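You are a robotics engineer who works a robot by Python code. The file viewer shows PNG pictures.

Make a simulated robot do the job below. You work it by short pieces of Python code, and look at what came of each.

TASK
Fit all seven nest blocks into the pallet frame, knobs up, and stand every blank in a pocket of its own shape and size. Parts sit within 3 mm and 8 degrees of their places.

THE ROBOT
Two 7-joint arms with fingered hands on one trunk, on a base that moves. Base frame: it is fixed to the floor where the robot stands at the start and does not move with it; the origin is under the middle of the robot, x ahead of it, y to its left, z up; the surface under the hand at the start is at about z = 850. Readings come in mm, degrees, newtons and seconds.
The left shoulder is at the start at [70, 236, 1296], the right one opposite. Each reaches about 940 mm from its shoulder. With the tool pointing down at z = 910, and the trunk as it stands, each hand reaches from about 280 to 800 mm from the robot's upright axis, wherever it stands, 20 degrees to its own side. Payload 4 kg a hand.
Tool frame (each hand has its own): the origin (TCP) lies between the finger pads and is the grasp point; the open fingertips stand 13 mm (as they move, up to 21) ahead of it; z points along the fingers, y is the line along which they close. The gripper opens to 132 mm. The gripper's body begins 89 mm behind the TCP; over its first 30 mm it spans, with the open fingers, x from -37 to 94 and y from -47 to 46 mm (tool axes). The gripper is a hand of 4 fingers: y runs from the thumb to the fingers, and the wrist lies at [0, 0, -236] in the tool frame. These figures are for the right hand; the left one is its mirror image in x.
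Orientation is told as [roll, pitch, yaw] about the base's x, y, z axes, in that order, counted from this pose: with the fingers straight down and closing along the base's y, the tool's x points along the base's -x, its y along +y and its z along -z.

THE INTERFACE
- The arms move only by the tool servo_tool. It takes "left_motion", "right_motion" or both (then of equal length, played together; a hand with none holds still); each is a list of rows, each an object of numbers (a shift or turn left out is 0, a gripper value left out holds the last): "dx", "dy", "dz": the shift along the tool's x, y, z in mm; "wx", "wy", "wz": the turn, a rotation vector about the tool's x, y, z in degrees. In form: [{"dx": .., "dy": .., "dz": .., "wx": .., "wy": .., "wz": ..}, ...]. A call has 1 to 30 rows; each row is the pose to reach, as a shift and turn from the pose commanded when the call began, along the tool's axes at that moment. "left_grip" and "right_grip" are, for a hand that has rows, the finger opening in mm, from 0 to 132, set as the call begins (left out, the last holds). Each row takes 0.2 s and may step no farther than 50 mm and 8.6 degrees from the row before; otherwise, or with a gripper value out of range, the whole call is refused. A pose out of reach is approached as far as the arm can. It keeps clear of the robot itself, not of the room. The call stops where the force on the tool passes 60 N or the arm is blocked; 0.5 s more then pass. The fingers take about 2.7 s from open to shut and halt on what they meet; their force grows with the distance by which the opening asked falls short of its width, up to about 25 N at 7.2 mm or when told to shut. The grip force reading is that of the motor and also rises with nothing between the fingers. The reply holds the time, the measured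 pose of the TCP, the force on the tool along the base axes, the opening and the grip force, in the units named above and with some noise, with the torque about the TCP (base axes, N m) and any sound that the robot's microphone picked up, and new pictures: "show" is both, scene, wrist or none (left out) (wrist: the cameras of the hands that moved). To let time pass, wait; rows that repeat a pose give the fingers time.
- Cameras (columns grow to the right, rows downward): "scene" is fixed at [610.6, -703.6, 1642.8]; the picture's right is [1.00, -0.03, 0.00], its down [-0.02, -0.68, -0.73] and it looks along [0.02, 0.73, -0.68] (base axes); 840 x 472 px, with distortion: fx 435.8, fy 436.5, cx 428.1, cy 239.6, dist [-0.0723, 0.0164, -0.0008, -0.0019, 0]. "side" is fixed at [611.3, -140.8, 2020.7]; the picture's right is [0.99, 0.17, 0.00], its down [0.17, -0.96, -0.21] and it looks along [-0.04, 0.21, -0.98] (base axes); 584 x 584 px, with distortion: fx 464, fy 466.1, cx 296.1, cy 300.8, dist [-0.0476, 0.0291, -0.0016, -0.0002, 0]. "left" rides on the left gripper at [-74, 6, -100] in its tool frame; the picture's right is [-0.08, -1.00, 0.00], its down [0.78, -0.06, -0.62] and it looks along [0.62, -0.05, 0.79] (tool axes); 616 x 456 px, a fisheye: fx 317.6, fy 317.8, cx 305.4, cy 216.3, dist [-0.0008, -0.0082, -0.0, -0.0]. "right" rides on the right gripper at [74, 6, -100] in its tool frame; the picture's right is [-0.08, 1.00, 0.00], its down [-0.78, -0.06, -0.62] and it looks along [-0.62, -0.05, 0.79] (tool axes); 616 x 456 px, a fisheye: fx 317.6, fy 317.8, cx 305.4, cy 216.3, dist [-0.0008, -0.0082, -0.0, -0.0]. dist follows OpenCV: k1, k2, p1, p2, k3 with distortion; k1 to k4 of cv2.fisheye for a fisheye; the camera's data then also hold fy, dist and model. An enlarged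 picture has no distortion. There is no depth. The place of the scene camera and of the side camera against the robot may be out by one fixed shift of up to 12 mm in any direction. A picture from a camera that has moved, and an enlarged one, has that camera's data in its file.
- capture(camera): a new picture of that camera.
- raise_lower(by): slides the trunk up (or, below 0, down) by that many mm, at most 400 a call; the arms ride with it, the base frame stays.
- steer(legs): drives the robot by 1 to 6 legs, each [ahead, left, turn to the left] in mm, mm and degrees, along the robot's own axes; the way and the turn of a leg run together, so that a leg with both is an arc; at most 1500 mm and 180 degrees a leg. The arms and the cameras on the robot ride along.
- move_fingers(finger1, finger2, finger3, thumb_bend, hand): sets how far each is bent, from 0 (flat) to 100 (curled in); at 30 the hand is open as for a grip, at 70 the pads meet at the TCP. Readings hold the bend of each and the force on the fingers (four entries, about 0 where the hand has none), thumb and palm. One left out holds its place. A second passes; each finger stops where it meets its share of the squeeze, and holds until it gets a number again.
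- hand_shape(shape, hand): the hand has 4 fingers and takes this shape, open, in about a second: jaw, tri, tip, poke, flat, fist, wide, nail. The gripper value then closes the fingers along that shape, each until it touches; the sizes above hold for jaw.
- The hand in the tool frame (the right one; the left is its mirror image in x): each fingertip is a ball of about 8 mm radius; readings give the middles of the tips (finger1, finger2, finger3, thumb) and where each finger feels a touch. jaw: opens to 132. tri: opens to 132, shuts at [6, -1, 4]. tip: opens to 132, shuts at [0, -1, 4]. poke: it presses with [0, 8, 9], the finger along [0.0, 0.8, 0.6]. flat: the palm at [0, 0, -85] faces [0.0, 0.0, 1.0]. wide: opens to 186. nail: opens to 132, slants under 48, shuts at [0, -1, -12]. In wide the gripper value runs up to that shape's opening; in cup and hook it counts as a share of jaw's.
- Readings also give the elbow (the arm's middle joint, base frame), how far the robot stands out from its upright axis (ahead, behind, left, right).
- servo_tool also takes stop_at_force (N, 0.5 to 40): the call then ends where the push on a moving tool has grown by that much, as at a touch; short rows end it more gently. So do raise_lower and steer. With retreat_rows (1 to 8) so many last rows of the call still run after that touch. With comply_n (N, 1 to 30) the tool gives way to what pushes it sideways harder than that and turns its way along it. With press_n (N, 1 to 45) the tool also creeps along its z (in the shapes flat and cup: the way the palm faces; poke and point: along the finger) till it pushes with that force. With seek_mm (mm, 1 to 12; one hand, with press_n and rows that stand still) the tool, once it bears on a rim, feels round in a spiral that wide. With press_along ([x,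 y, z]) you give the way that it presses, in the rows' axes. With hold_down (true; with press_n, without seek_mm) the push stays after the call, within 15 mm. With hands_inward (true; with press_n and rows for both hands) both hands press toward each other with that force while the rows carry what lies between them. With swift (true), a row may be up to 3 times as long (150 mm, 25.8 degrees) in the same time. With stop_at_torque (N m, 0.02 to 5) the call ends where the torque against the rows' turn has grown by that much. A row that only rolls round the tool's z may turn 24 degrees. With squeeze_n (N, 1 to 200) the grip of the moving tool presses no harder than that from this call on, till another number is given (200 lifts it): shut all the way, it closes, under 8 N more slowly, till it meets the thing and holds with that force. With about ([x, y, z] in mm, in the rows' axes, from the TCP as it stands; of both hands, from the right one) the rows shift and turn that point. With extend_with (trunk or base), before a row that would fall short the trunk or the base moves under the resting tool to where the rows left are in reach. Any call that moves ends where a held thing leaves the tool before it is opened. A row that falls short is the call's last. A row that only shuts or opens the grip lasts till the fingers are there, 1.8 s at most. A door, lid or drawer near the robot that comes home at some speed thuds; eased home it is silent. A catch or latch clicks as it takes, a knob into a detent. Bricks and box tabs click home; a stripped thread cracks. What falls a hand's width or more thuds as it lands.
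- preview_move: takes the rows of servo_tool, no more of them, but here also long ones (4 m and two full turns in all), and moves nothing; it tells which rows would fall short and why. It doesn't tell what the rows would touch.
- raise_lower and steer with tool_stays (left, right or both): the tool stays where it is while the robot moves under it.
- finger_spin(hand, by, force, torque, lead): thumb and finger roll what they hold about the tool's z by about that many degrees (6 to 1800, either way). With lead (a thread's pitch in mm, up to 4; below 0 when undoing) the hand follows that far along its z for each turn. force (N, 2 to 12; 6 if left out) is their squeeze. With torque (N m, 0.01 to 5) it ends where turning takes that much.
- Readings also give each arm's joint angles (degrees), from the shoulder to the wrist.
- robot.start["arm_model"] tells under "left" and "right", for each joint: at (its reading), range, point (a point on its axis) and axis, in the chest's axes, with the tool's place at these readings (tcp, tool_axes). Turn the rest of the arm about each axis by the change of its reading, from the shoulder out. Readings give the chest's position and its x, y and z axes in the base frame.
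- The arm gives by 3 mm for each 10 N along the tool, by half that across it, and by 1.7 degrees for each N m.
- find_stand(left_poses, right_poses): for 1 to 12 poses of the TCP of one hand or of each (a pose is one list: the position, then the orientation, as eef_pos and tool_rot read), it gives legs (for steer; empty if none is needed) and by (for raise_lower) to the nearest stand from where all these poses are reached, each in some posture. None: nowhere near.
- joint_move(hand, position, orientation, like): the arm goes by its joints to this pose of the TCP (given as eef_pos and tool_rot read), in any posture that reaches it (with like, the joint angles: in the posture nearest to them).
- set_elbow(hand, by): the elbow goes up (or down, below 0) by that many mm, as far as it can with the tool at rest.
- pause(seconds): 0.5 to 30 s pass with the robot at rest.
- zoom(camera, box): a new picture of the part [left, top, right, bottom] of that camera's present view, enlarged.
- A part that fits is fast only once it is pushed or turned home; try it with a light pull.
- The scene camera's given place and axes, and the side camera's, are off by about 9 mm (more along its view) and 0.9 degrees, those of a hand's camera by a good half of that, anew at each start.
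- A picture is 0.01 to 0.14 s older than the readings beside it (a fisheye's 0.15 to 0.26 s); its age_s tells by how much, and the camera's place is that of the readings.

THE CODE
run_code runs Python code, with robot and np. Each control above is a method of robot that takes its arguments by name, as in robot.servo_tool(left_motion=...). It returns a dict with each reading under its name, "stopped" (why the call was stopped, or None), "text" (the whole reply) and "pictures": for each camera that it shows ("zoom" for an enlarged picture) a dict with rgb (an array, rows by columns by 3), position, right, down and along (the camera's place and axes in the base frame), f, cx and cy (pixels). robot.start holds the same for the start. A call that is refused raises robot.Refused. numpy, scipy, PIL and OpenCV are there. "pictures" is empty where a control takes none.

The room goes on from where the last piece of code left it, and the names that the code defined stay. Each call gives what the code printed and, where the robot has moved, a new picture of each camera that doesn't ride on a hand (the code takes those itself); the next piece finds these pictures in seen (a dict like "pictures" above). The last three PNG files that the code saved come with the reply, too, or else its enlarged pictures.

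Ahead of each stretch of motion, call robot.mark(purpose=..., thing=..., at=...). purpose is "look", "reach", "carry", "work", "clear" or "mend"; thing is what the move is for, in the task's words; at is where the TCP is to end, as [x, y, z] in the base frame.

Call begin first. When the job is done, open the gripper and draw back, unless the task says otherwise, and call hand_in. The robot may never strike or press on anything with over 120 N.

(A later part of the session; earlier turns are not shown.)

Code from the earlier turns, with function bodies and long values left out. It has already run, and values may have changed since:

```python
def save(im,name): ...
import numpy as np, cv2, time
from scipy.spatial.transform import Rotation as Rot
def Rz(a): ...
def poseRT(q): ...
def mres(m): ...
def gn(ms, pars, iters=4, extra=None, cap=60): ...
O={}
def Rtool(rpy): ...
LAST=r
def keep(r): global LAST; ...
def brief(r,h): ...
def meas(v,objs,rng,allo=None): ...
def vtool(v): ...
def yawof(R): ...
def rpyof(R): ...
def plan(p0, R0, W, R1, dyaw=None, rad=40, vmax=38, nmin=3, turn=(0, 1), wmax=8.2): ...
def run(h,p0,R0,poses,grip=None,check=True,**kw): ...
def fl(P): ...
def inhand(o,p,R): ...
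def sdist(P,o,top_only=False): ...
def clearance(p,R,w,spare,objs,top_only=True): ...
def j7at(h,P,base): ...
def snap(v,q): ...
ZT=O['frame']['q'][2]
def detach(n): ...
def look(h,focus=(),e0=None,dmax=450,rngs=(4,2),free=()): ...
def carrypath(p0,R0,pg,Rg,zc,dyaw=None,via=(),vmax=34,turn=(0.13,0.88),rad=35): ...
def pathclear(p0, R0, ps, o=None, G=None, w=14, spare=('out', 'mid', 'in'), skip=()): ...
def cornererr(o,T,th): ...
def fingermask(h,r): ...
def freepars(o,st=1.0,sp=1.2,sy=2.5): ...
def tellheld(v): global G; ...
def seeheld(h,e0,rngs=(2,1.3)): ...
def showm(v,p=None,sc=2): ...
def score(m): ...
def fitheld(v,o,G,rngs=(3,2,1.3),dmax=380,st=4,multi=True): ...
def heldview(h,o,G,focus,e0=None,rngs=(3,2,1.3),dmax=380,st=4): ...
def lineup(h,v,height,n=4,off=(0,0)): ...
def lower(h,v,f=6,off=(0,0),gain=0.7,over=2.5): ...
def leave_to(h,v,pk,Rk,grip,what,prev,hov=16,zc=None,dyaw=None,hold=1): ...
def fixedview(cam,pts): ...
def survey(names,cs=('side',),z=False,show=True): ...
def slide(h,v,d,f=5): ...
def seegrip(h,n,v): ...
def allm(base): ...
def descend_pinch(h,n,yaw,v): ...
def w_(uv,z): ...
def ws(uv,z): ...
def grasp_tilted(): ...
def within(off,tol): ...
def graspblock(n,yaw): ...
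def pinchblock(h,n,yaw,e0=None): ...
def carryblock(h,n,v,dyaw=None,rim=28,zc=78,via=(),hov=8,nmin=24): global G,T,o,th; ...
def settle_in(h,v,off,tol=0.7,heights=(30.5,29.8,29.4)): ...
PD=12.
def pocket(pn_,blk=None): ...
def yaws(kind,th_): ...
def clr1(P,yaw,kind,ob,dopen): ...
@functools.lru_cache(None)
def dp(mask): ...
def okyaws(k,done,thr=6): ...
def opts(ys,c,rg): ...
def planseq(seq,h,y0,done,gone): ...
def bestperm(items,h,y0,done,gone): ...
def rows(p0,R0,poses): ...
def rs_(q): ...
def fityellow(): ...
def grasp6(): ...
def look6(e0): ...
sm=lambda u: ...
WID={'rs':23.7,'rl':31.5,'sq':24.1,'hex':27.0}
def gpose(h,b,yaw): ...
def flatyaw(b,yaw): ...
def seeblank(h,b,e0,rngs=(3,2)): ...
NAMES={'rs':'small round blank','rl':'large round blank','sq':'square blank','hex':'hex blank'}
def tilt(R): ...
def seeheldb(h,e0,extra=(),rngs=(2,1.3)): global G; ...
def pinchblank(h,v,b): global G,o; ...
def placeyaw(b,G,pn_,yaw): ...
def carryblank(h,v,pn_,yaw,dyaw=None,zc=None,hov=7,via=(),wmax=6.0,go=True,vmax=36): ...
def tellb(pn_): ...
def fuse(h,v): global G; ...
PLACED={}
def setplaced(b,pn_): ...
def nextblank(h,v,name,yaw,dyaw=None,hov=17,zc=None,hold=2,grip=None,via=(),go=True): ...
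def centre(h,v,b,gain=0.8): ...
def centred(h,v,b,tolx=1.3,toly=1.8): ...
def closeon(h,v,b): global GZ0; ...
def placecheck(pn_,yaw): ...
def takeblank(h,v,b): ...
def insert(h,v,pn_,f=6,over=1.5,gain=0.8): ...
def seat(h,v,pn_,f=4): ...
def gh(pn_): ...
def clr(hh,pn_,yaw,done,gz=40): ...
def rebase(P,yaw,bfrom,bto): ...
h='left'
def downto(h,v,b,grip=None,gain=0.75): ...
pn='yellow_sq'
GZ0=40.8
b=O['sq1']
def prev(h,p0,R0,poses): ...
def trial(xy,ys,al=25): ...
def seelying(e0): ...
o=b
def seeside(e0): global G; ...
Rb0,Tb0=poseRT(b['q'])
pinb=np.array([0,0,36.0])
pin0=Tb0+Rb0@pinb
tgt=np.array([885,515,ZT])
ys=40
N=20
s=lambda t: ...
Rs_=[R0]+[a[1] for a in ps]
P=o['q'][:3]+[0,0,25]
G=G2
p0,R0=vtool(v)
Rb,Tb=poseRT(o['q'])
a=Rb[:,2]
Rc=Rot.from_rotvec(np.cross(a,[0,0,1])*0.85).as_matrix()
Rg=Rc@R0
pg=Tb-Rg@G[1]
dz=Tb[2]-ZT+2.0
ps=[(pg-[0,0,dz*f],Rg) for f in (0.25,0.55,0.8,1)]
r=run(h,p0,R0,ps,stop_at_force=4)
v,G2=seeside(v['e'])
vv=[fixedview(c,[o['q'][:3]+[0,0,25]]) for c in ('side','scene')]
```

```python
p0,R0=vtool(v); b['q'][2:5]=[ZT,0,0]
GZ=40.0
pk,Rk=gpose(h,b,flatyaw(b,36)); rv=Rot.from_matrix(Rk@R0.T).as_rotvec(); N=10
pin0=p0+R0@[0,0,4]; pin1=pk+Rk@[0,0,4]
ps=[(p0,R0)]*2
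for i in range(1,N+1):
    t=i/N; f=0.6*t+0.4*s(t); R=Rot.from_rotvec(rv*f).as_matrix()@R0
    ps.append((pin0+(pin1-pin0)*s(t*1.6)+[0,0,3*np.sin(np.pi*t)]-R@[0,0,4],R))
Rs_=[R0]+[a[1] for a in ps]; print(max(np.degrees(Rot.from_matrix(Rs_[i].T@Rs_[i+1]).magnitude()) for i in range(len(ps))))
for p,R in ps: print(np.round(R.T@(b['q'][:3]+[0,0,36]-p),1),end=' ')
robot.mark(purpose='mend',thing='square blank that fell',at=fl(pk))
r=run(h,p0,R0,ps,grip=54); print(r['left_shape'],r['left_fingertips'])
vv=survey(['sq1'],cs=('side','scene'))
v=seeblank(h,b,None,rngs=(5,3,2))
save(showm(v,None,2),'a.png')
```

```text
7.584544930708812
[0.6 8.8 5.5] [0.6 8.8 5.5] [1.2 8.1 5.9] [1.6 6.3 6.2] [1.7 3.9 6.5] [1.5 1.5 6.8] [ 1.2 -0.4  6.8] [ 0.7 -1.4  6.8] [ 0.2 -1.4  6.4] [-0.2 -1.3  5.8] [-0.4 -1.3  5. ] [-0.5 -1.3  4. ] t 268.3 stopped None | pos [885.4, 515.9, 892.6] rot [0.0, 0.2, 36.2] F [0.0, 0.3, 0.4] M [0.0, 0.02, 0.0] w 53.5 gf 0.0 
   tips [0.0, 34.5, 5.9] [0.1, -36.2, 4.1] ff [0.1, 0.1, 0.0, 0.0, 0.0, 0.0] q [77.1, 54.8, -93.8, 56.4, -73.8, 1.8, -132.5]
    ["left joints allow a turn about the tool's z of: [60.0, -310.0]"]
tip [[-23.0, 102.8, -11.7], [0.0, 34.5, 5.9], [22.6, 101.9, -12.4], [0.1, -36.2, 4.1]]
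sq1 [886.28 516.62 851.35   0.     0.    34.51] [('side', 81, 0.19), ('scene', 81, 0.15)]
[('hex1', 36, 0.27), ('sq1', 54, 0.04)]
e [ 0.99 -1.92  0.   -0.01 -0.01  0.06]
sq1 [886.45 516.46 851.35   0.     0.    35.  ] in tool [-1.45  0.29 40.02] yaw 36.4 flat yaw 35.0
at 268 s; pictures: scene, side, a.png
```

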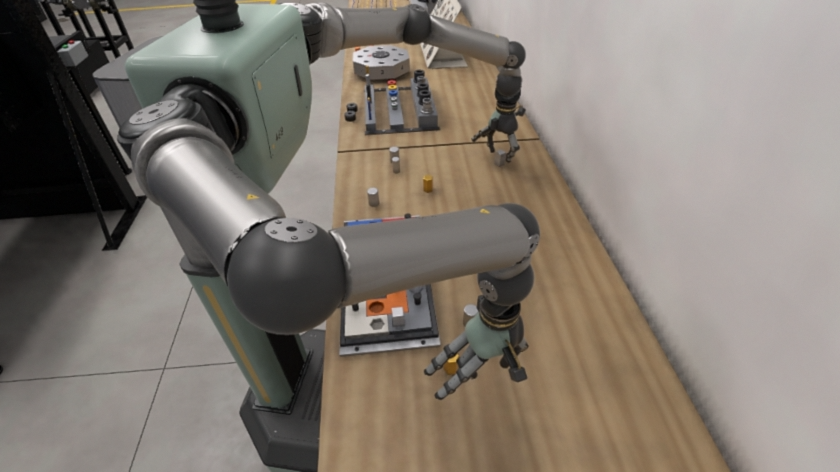

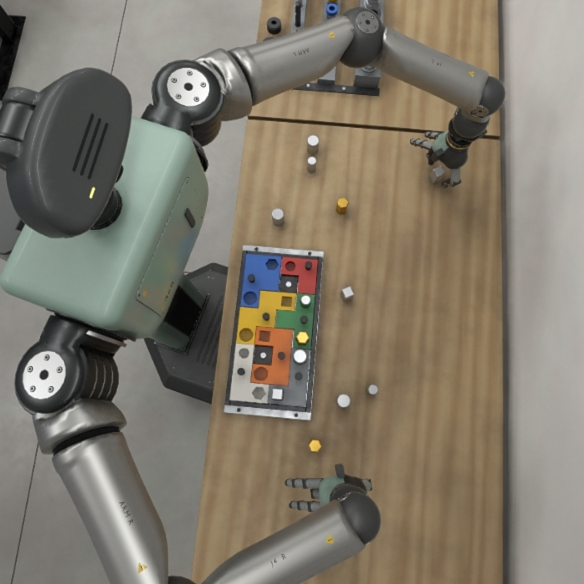

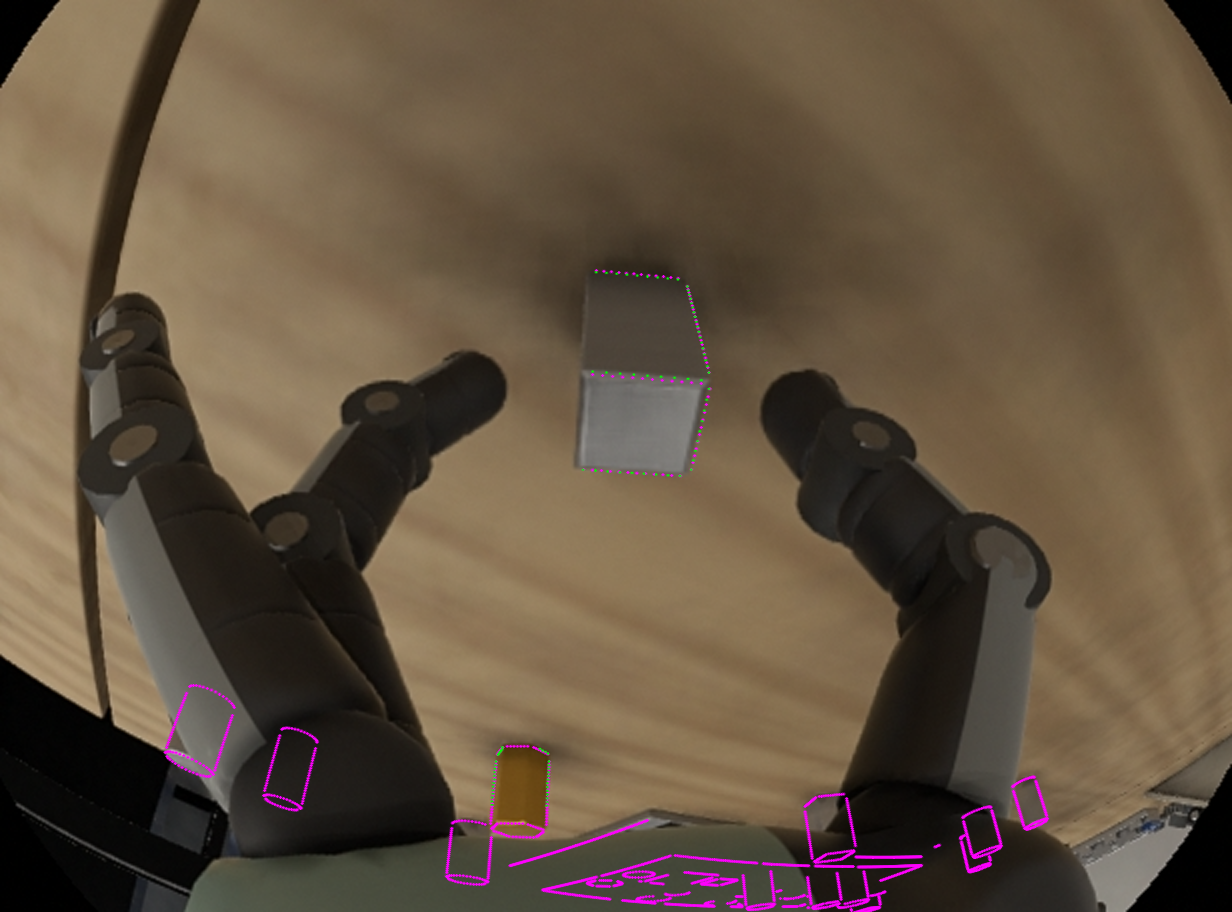

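```python
def closeon(h,v,b,sq=None):
    global GZ0,o,G
    o=b; G=inhand(b,*vtool(v)); g0=G[1][2]
    robot.mark(purpose='reach',thing=NAMES[b['kind']],at=fl(vtool(v)[0]))
    kw={'squeeze_n':sq} if sq else {}
    r=keep(robot.servo_tool(**{h+'_motion':[dict(dz=0)],h+'_grip':0},**kw)); brief(r,h); print(r[h+'_touch'],r[h+'_fingertips'])
    v=seeheldb(h,v['e']); GZ0=0.5*(g0-0.3)+0.5*(G[1][2]+0.9); fuse(h,v)
    ff=LAST[h+'_finger forces']; ok=min(ff[1],ff[4])>(0.72*sq if sq and sq<25 else 18.5); print('GZ0',round(GZ0,1),'ok',ok); return v,ok
v,ok=closeon(h,v,b,sq=17)
if ok: print(placecheck(pn,4.6)); ps=carryblank(h,v,pn,4.6,go=False,zc=ZT+124)
save(showm(v,v['pics'][-1],1),'b.png')
```

```text
t 270.4 stopped None | pos [885.7, 515.5, 892.1] rot [0.0, 0.1, 36.2] F [-0.4, 0.7, 0.5] M [0.02, -0.01, -0.02] w 19.0 gf 17.0 
   tips [0.3, 16.4, 4.3] [-0.1, -19.2, 2.9] ff [0.0, 16.3, 0.1, 0.0, 16.3, 0.1] q [77.0, 54.7, -93.8, 56.4, -73.7, 1.7, -132.4]
    ["left joints allow a turn about the tool's z of: [60.0, -310.0]"]
[None, [-0.6, 11.8, 4.8], None, [0.8, -12.2, 3.1]] [[-22.4, 93.2, -3.5], [0.3, 16.4, 4.3], [23.6, 91.7, -4.3], [-0.1, -19.2, 2.9]]
scores [116, 103, 201, 201, 104]
[('hex1', 30, 0.11), ('sq1', 68, 0.03)]
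e [ 1.04 -1.68 -0.29 -0.01 -0.01  0.03] sd [1.36 1.01 1.51 0.1  0.1  0.09 1.36 1.04 1.55 0.89 0.93 0.94]
blank [887.67 515.05 850.71  -1.22  -0.36  35.56] height -0.6 in tool [-1.39 -1.34 39.03] axis [-0.46  1.12] | moved [ 0.06 -1.63 -0.99] [-0.54  1.34]
GZ0 39.8 ok True
at place [546.2 108.2 907. ] 5.3 [(9.8, 'red'), (9.8, 'red'), (9.8, 'red')]
9.8
24 rows, yaw 5.3 {'held': (6.6, 'yellow', 24), 'hand': (19.1, 'red', 24)} {'held': (17.1, 'rs3', 19), 'hand': (41.1, 'red', 19)}
at 270 s; pictures: scene, side, b.png
```

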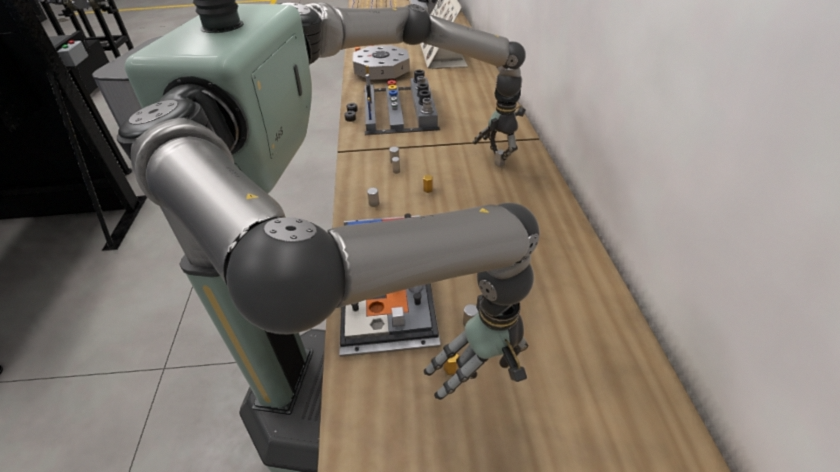

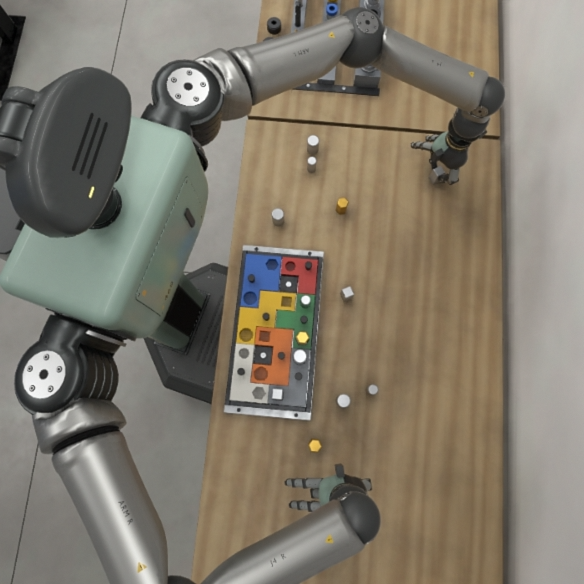

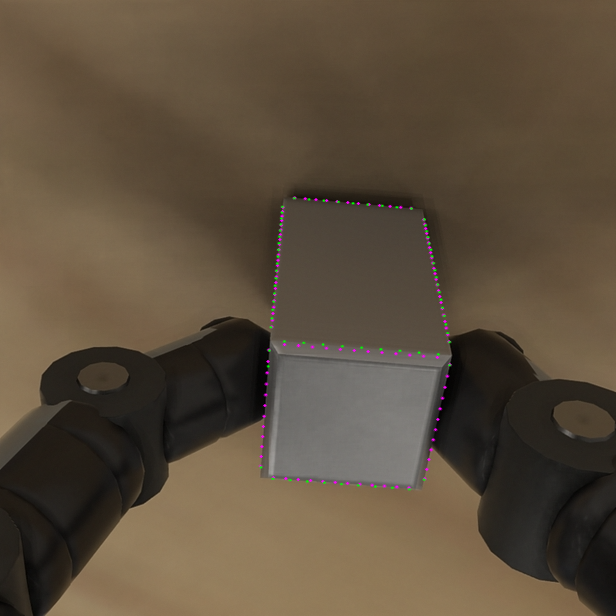

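```python
def carryblank(h,v,pn_,yaw,dyaw=None,zc=None,hov=6,W=None,wmax=5.5,go=True,vmax=33):
    p0,R0=vtool(v); Tp,tp=pocket(pn_); y=placeyaw(o,G,pn_,yaw); Rg=Rtool([0,0,y])
    pg=Tp+[0,0,PD+hov]-Rg@G[1]; zc=zc or ZT+122
    W=[np.r_[p0[:2],zc]] if W is None else [np.r_[p0[:2]+(pg[:2]-p0[:2])*f,z] for f,z in W]
    ps=plan(p0,R0,W+[np.r_[pg[:2],zc],pg],Rg,dyaw=dyaw,rad=25,vmax=vmax,turn=(0.13,0.88),wmax=wmax)
    c=pathclear(p0,R0,ps,o,G,w=WID[o['kind']],spare=('in','mid'),skip=(o['name'],)); c2=pathclear(ps[1][0],ps[1][1],ps[2:-4],o,G,w=WID[o['kind']],spare=('in','mid'),skip=(o['name'],))
    print(len(ps),'rows, yaw',round(y,1),c,c2)
    if not go: return ps
    assert c['held'][0]>3 and c['hand'][0]>3 and c2['held'][0]>8
    robot.mark(purpose='carry',thing=NAMES[o['kind']],at=fl(pg-[0,0,PD+hov]))
    r=run(h,p0,R0,ps)
    if r['stopped']: raise RuntimeError(r['stopped'])
    v=seeheldb(h,v['e']); fuse(h,v); tellb(pn_); return v
v=carryblank(h,v,pn,4.6,zc=ZT+122,W=[(0,ZT+72),(0.6,ZT+122)])
save(showm(v,None,2),'a.png'); save(showm(v,v['pics'][-1],1),'b.png')
```

```text
25 rows, yaw 5.3 {'held': (5.6, 'yellow', 25), 'hand': (18.4, 'red', 25)} {'held': (17.9, 'rs3', 19), 'hand': (47.4, 'rs3', 17)}
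t 276.5 stopped None | pos [546.9, 108.3, 928.4] rot [-0.1, 0.5, 5.2] F [0.2, 1.0, -1.1] M [0.02, 0.03, 0.02] w 18.8 gf 16.9 
   tips [0.3, 16.4, 4.3] [-0.1, -19.2, 2.9] ff [0.0, 15.3, 0.0, 0.1, 15.2, 0.1] q [93.5, 16.4, -116.1, 133.8, -68.8, -14.4, -51.7]
    ["left joints allow a turn about the tool's z of: [120.0, -220.0]"]
scores [221, 220, 220, 215, 217]
[('white', 81, 0.1), ('yellow', 51, 0.01), ('orange', 122, 0.12), ('blue', 75, 0.15), ('green', 30, 0.1), ('red', 102, 0.09), ('frame', 33, 0.05), ('rl2', 73, 0.18), ('rl3', 54, 0.29), ('hex2', 61, 0.17), ('rs3', 30, 0.34), ('sq3', 14, 0.06), ('sq1', 70, 0.04)]
e [-0.71 -0.2   1.    0.02  0.03  0.03] sd [0.14 0.15 0.12 0.03 0.05 0.03 0.59 0.31 0.58 0.44 1.12 0.78]
blank [546.31 108.25 888.95  -1.5    0.66   4.62] height 37.6 in tool [-1.56 -1.67 39.02] axis [-0.41  1.28] | moved [-0.5  -0.3  -0.65] [0.05 0.16]
to pocket: dx dy [-1.38  1.23] above floor 21.0 lean [0.66 1.5 ] turn 0.0
at 276 s; pictures: scene, side, a.png, b.png
```

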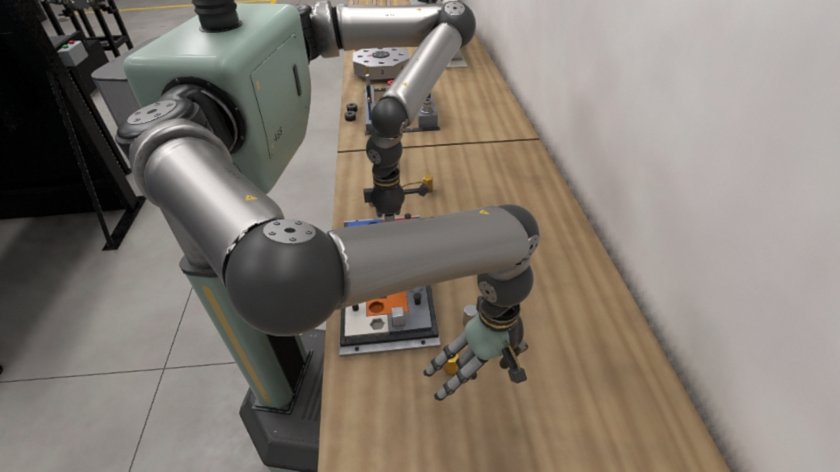

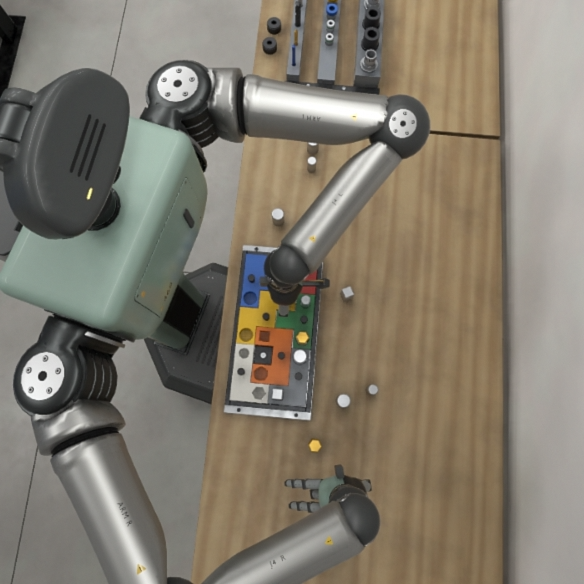

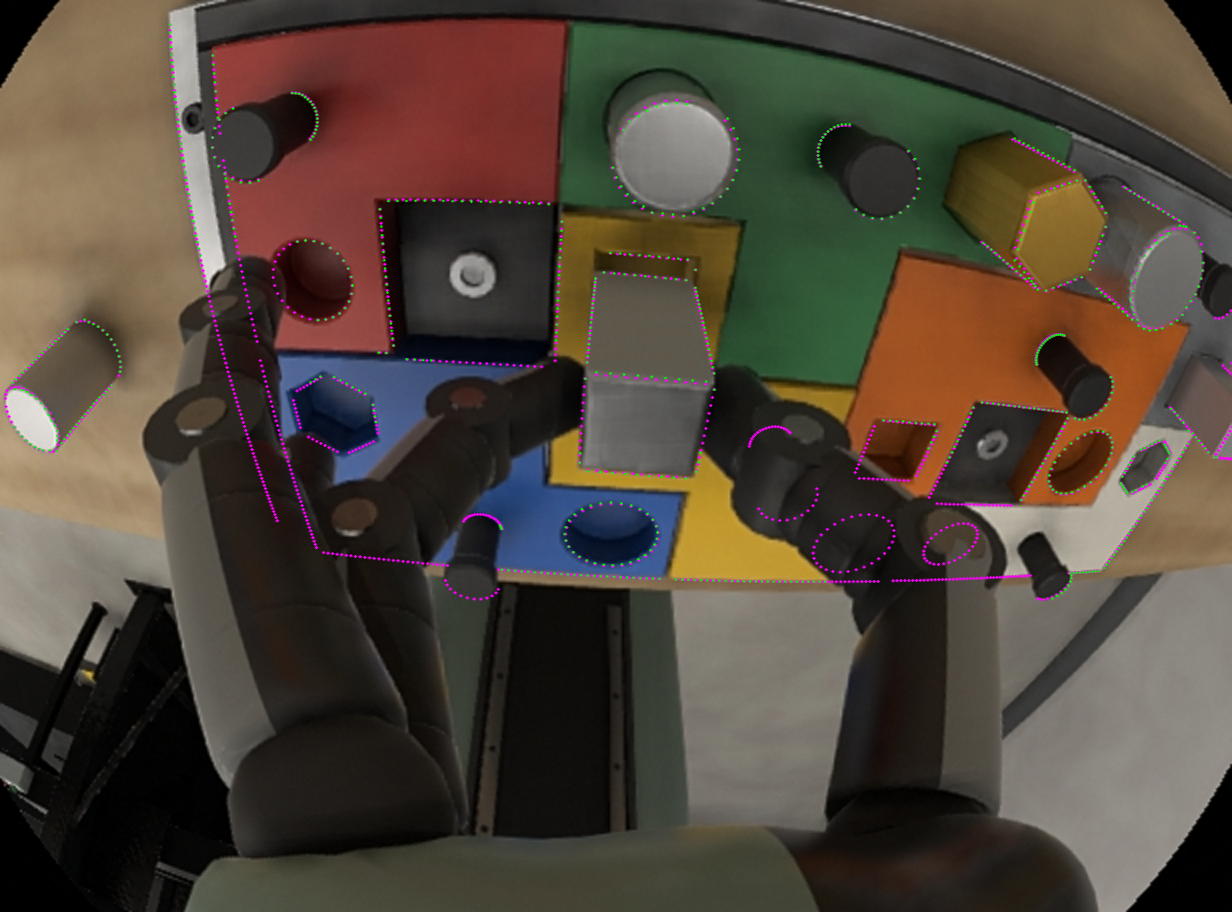

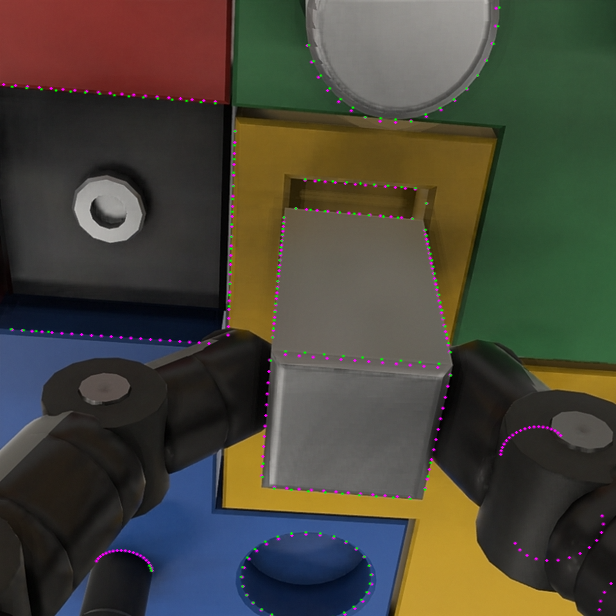

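```python
v=insert(h,v,pn,over=2.5,gain=0.85,f=5)
save(showm(v,None,2),'a.png'); save(showm(v,v['pics'][-1],1),'b.png')
```

```text
to pocket: dx dy [-1.45  1.22] above floor 20.8 lean [0.66 1.5 ] turn 0.0
t 277.9 stopped stopped in row 5 (left hand): the force on the tool changed by as much as was asked; the commanded pose now lies on the row's line, as far along as the tool got | pos [548.4, 108.6, 919.5] rot [1.1, 0.5, 5.2] F [-0.6, 0.0, -0.8] M [-0.05, 0.01, 0.0] w 19.2 gf 16.9 
   tips [0.3, 16.4, 4.3] [-0.1, -19.2, 2.9] ff [0.0, 16.7, 0.0, 0.0, 17.3, 0.0] q [92.3, 15.3, -116.8, 131.8, -69.0, -14.6, -52.5]
    ["left joints allow a turn about the tool's z of: [120.0, -220.0]", "stopped in row 5 (left hand): the force on the tool changed by as much as was asked; the commanded pose now lies on the row's line, as far along as the tool got"]
scores [103, 99, 205, 204, 105]
[('white', 84, 0.1), ('yellow', 44, 0.09), ('orange', 115, 0.1), ('blue', 78, 0.25), ('green', 29, 0.11), ('red', 97, 0.13), ('frame', 59, 0.04), ('rl2', 68, 0.16), ('rl3', 43, 0.23), ('hex2', 55, 0.18), ('rs3', 30, 0.34), ('sq3', 11, 0.13), ('sq1', 57, 0.03)]
e [-0.29 -0.31  0.83 -0.02  0.05  0.06] sd [0.14 0.16 0.12 0.04 0.04 0.03 0.84 0.38 0.59 0.54 1.59 0.83]
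blank [548.75 108.05 879.62   0.2    0.68   4.77] height 28.3 in tool [-1.5  -1.4  38.94] axis [-0.33  0.59] | moved [-0.34  0.31 -0.86] [ 0.08 -0.69]
to pocket: dx dy [1.03 1.04] above floor 11.6 lean [ 0.68 -0.2 ] turn 0.2
at 278 s; pictures: scene, side, a.png, b.png
```

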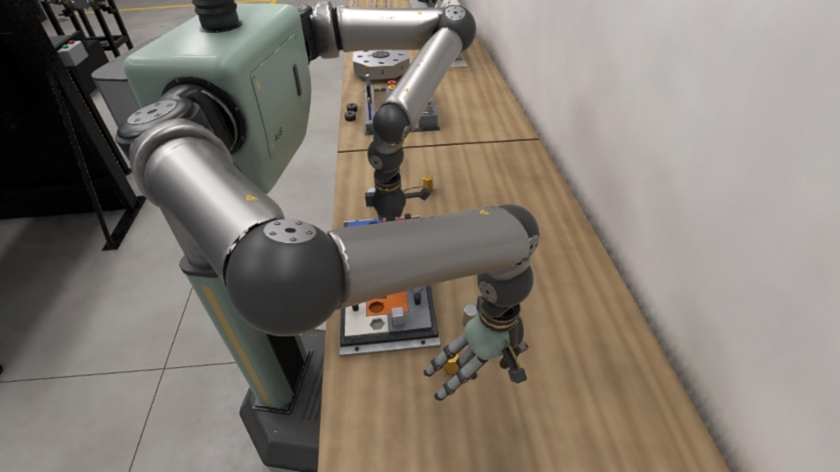

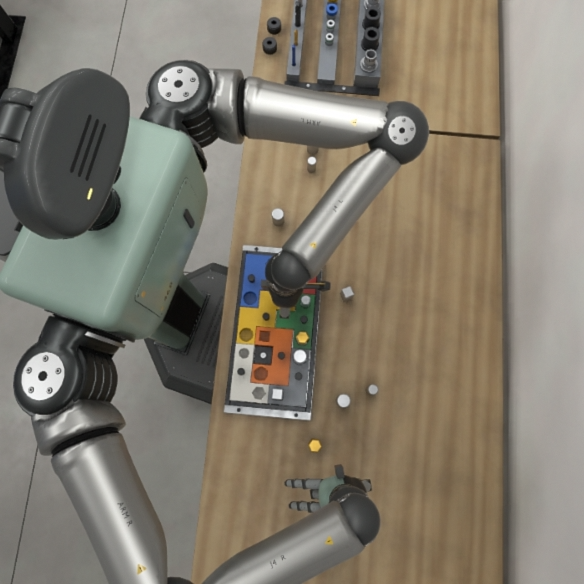

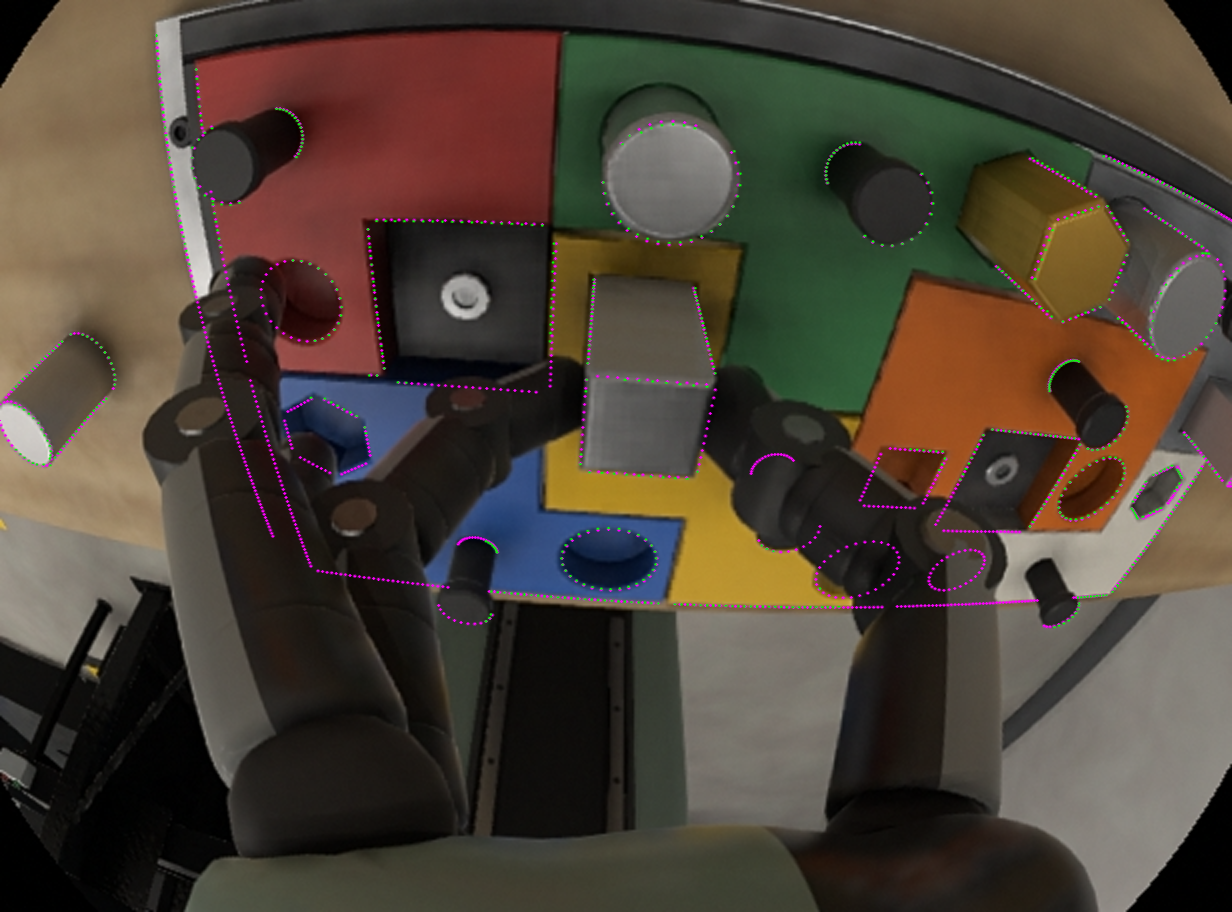

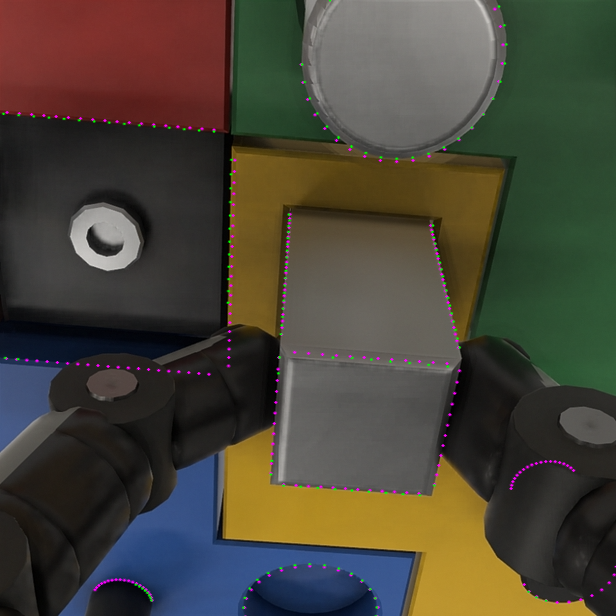

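```python
def reinsert(h,v,pn_,gain=0.9,f=5,over=2.5):
    d,dth=tellb(pn_); p0,R0=vtool(v); Rg=Rz(-dth*0.8)@R0; pg=p0-np.r_[d[:2]*gain,0]
    ps=[(pg+[0,0,0.6],Rg),(pg,Rg)]+[(pg-[0,0,z],Rg) for z in np.linspace(0,d[2]+over,5)[1:]]
    robot.mark(purpose='carry',thing=NAMES[o['kind']],at=fl(pg-[0,0,d[2]]))
    run(h,p0,R0,ps,check=False,stop_at_force=f); v=seeheldb(h,v['e']); fuse(h,v); tellb(pn_); return v
v=reinsert(h,v,pn)
save(showm(v,v['pics'][-1],1),'b.png')
```

```text
to pocket: dx dy [1.03 1.04] above floor 11.6 lean [ 0.68 -0.2 ] turn 0.2
t 280.0 stopped stopped in row 6 (left hand): the force on the tool changed by as much as was asked; the commanded pose now lies on the row's line, as far along as the tool got | pos [546.3, 107.9, 907.0] rot [1.1, 0.4, 5.2] F [0.2, 0.2, 0.5] M [0.01, -0.01, -0.01] w 19.2 gf 17.1 
   tips [0.3, 16.4, 4.3] [-0.1, -19.2, 2.9] ff [0.0, 17.1, 0.0, 0.0, 17.2, 0.0] q [90.7, 14.9, -117.8, 130.5, -68.5, -16.2, -53.3]
    ["left joints allow a turn about the tool's z of: [120.0, -220.0]", "stopped in row 6 (left hand): the force on the tool changed by as much as was asked; the commanded pose now lies on the row's line, as far along as the tool got"]
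scores [170, 106, 169, 168, 105]
[('white', 90, 0.12), ('yellow', 49, 0.11), ('orange', 107, 0.13), ('blue', 72, 0.24), ('green', 30, 0.08), ('red', 89, 0.17), ('frame', 49, 0.07), ('rl2', 58, 0.19), ('rl3', 31, 0.28), ('hex2', 55, 0.16), ('rs3', 32, 0.29), ('sq1', 50, 0.04)]
e [-1.17 -0.6   1.14 -0.08  0.02  0.06] sd [0.13 0.15 0.11 0.04 0.04 0.03 1.06 0.49 0.59 0.68 1.79 0.85]
blank [547.4  107.98 868.    -0.02   0.56   4.87] height 16.7 in tool [-1.66 -1.55 38.74] axis [-0.25  0.85] | moved [-0.53 -0.11 -0.91] [0.08 0.26]
to pocket: dx dy [-0.4   0.96] above floor -0.2 lean [0.56 0.02] turn 0.3
at 280 s; pictures: scene, side, b.png
```

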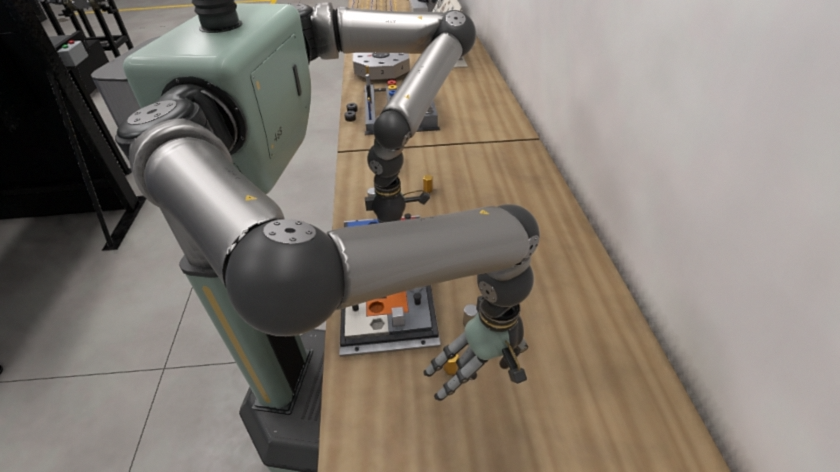

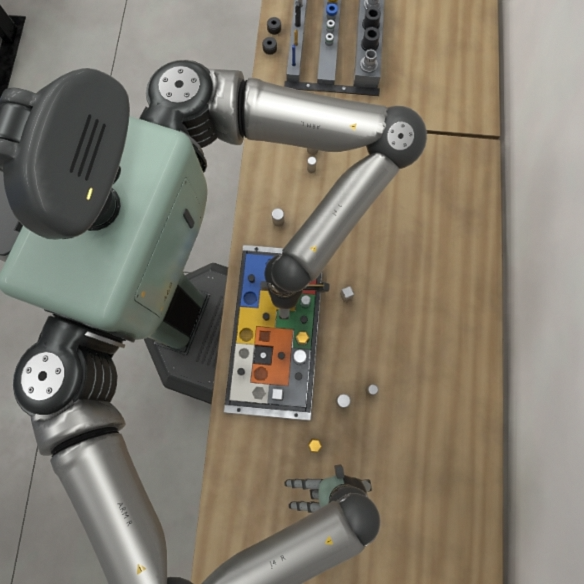

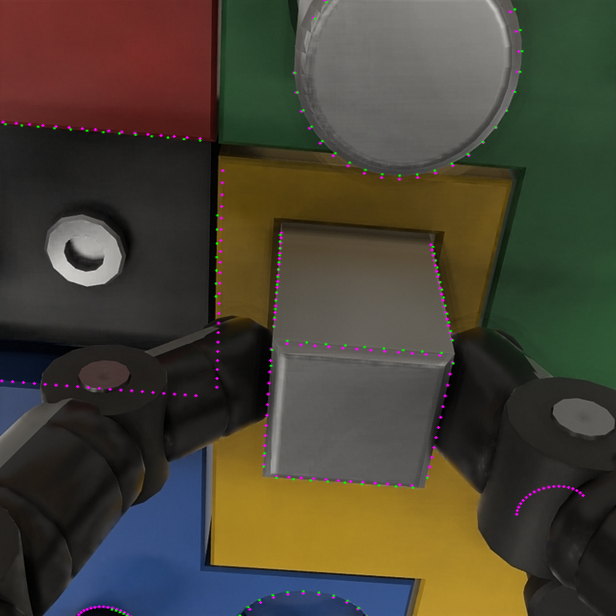

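```python
def takeblank(h,v,b,sq=None):
    v=downto(h,v,b); tol=dict(tolx=1.4 if b['kind'][0]=='r' else 2.0,toly=2.0)
    if not centred(h,v,b,**tol): v=centre(h,v,b)
    if not centred(h,v,b,**tol): print('NOT CENTRED'); return v,False
    return closeon(h,v,b,sq)
GZ=41.0
setplaced(o,pn)
n='sq2'; v=nextblank(h,v,n,32.4)
v,ok=takeblank(h,v,O[n])
pn='orange_sq'
if ok: print(placecheck(pn,94.6)); ps=carryblank(h,v,pn,94.6,go=False,zc=ZT+124)
save(showm(v,None,2),'a.png')
```

```text
10 rows {'held': (99, None), 'hand': (6.8, 'sq1', 1)} (6.8, 'sq1')
t 283.5 stopped None | pos [693.5, 150.7, 910.3] rot [0.3, -0.3, 32.1] F [0.3, -0.3, 0.3] M [0.0, 0.01, 0.0] w 42.2 gf 0.0 
   tips [-0.2, 29.4, 5.0] [0.1, -31.2, 2.8] ff [0.0, 0.0, 0.0, 0.0, 0.0, 0.0] q [94.0, 30.1, -117.1, 114.1, -65.8, -7.0, -56.9]
    ["left joints allow a turn about the tool's z of: [120.0, -230.0]"]
[('white', 93, 0.33), ('yellow', 68, 0.19), ('orange', 87, 0.39), ('green', 85, 0.06), ('red', 18, 0.33), ('gray', 14, 0.05), ('rl2', 37, 0.25), ('sq1', 29, 0.41), ('sq2', 81, 0.1), ('rl3', 33, 0.37), ('rs2', 53, 0.34), ('rl4', 59, 0.38), ('hex2', 54, 0.17), ('rs3', 58, 0.22)]
e [ 1.18 -0.09  1.2  -0.15  0.04  0.06]
sq2 [693.72 152.02 851.35   0.     0.    32.02] in tool [-1.05  0.54 58.97] yaw 32.2 flat yaw 32.0
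{'held': (99, None), 'hand': (7.0, 'sq2', 2)}
t 284.7 stopped None | pos [694.3, 152.4, 891.3] rot [0.3, 0.1, 32.2] F [0.8, -0.9, -0.3] M [-0.03, -0.01, -0.01] w 42.2 gf 0.0 
   tips [-0.2, 29.4, 5.0] [0.1, -31.2, 2.8] ff [0.0, 0.0, 0.0, 0.1, 0.1, 0.0] q [91.9, 30.2, -118.1, 112.3, -64.2, -8.5, -58.9]
    ["left joints allow a turn about the tool's z of: [120.0, -230.0]"]
[('yellow', 21, 0.29), ('orange', 62, 0.23), ('green', 85, 0.03), ('red', 14, 0.3), ('rl2', 32, 0.18), ('sq1', 19, 0.38), ('sq2', 53, 0.06), ('rs2', 38, 0.63), ('rl4', 67, 0.34), ('hex2', 52, 0.36), ('rs3', 55, 0.29)]
e [ 0.41  0.13  0.9  -0.01  0.04  0.04]
sq2 [693.67 151.8  851.35   0.     0.    31.3 ] in tool [ 0.57 -1.43 40.11] yaw 32.2 flat yaw 31.3
t 286.4 stopped None | pos [694.3, 152.5, 891.1] rot [0.2, 0.1, 32.2] F [0.2, 0.1, 1.4] M [0.01, 0.01, -0.01] w 19.6 gf 16.7 
   tips [0.7, 16.3, 4.6] [0.0, -20.6, 2.3] ff [0.0, 16.7, 0.1, 0.0, 16.8, 0.0] q [91.9, 30.2, -118.1, 112.3, -64.1, -8.5, -58.9]
    ["left joints allow a turn about the tool's z of: [120.0, -230.0]"]
[None, [0.4, 11.5, 5.2], None, [0.1, -12.8, 2.8]] [[-23.1, 94.3, -5.5], [0.7, 16.3, 4.6], [22.7, 91.5, -3.3], [0.0, -20.6, 2.3]]
scores [115, 113, 225, 132, 112]
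[('yellow', 11, 0.21), ('orange', 60, 0.26), ('green', 85, 0.07), ('rl2', 39, 0.14), ('sq1', 13, 0.37), ('rs2', 19, 0.55), ('rl4', 74, 0.17), ('hex2', 49, 0.32), ('rs3', 54, 0.25), ('sq2', 71, 0.04)]
e [ 0.16  0.6   0.51 -0.    0.03  0.  ] sd [0.32 0.28 0.37 0.07 0.08 0.06 0.52 0.53 0.62 0.83 0.93 0.75]
blank [693.96 152.04 852.32  -0.63  -0.16  32.07] height 1.0 in tool [ 0.28 -2.03 38.56] axis [-0.11  0.74] | moved [-0.29 -0.6  -1.55] [-0.2   0.61]
GZ0 39.6 ok False
at 286 s; pictures: scene, side, a.png
```

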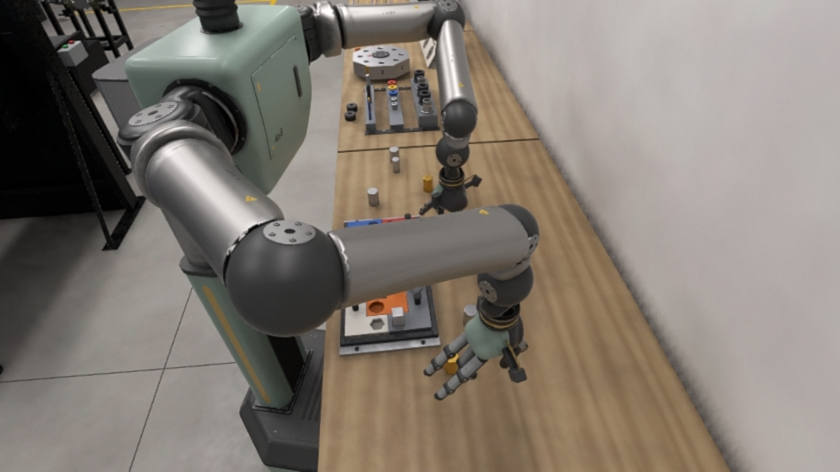

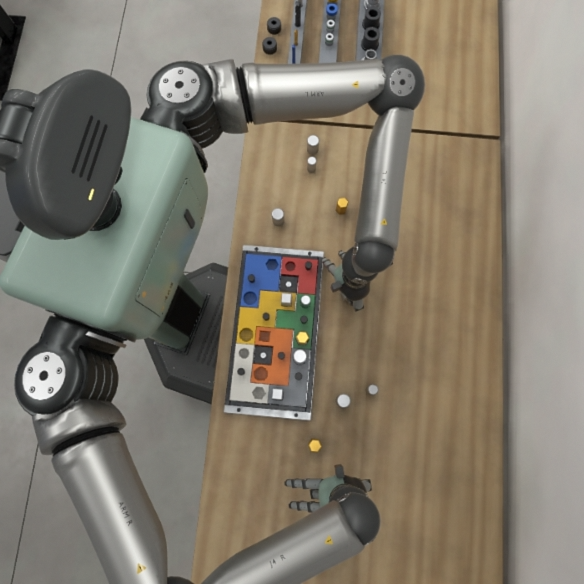

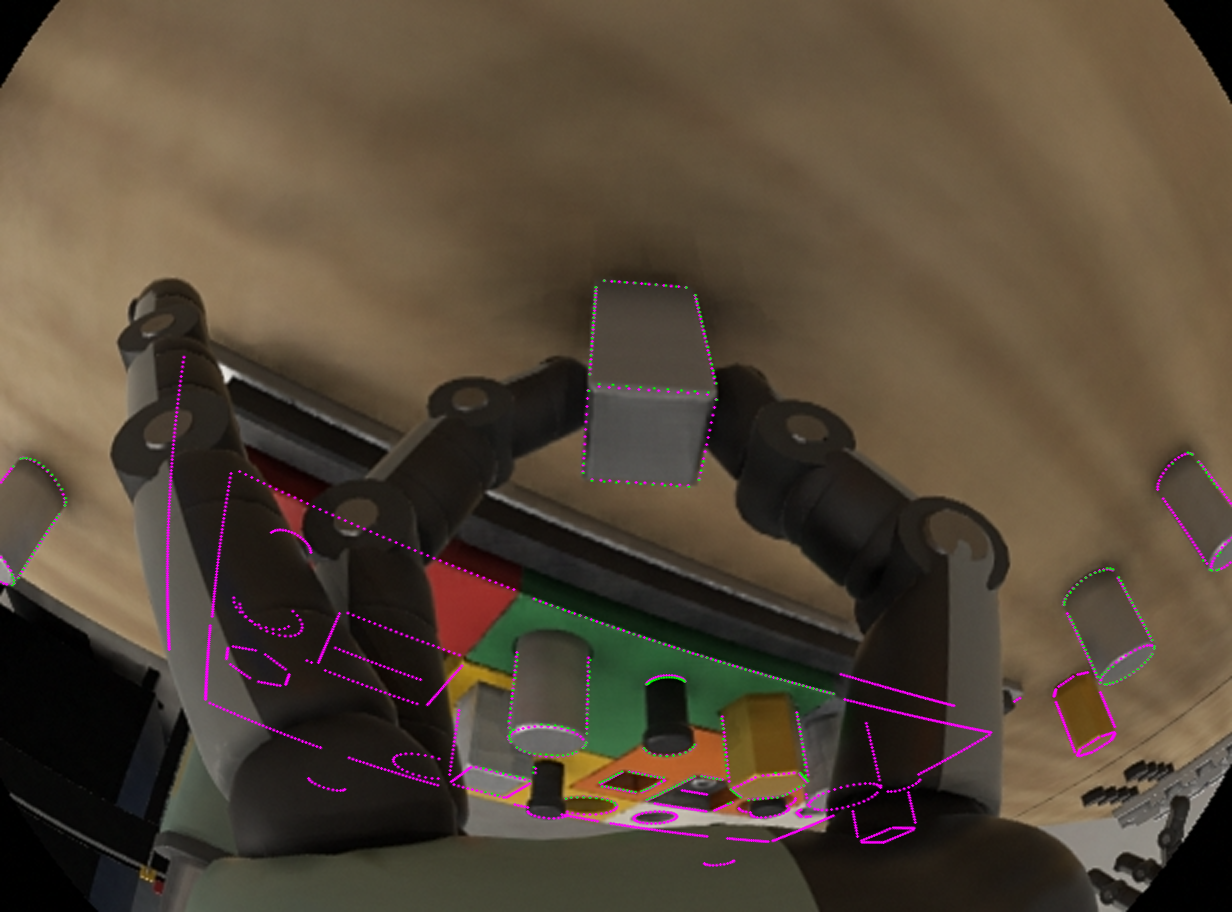

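```python
def refit(v,names):
    bl=[O[k] for k in names]; q0=[a['q'].copy() for a in bl]
    for rng in (1.3,0.8):
        m=meas(v,bl,rng)
        gn(m,[([a['q']],i,q[i],(0.6,0.6,0,0,0,0.25)[i],lambda m,a=a:m['o'] is a) for a,q in zip(bl,q0) for i in (0,1,5)],3,cap=200)
    for a,q in zip(bl,q0):
        print(a['name'],'refit',(a['q']-q)[[0,1,5]],[(len(x['w']),round(float(np.median(np.abs(mres(x)))),2)) for x in m if x['o'] is a])
    for k,p_ in PLACED.items(): setplaced(O[k],p_)
assert placecheck(pn,94.6)>4
v=carryblank(h,v,pn,94.6,zc=ZT+122)
refit(v,['orange']); tellb(pn)
save(showm(v,None,2),'a.png'); save(showm(v,v['pics'][-1],1),'b.png')
```

```text
at place [506.9  12.8 906.8] 94.6 [(28.0, 'hex2'), (24.4, 'hex2'), (22.6, 'hex2')]
18 rows, yaw 94.6 {'held': (5.8, 'orange', 18), 'hand': (24.4, 'red', 1)} {'held': (19.9, 'rs3', 7), 'hand': (24.8, 'red', 1)}
t 290.3 stopped None | pos [508.4, 11.0, 926.2] rot [-0.1, -0.1, 94.5] F [0.1, 0.1, -0.8] M [-0.02, 0.01, -0.04] w 18.5 gf 16.3 
   tips [0.7, 16.3, 4.6] [0.0, -20.6, 2.3] ff [0.0, 16.7, 0.0, 0.0, 16.7, 0.0] q [95.3, -4.5, -114.5, 123.5, -66.2, -9.0, 48.6]
    ["left joints allow a turn about the tool's z of: [220.0, -120.0]"]
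scores [249, 249, 249, 249, 243]
[('white', 85, 0.17), ('yellow', 89, 0.16), ('orange', 43, 0.24), ('blue', 23, 0.14), ('green', 50, 0.1), ('gray', 28, 0.11), ('sq1', 18, 0.12), ('rl3', 10, 0.11), ('rl4', 19, 0.23), ('hex2', 56, 0.1), ('rs3', 50, 0.38), ('sq3', 54, 0.17), ('sq2', 76, 0.05)]
e [ 0.42  2.29  3.83 -0.02  0.    0.09] sd [0.21 0.16 0.13 0.04 0.06 0.03 0.3  0.61 0.53 1.12 0.42 0.7 ]
blank [508.61  11.18 890.33   0.64  -0.92  94.31] height 39.0 in tool [ 0.28 -1.78 38.91] axis [0.35 0.83] | moved [-0.47  0.3  -0.52] [0.47 0.09]
to pocket: dx dy [-0.35 -1.31] above floor 22.4 lean [-0.92 -0.64] turn -0.2
orange refit [-0.13  0.24 -0.01] [(43, 0.16)]
to pocket: dx dy [-0.23 -1.55] above floor 22.4 lean [-0.92 -0.64] turn -0.2
at 290 s; pictures: scene, side, a.png, b.png
```

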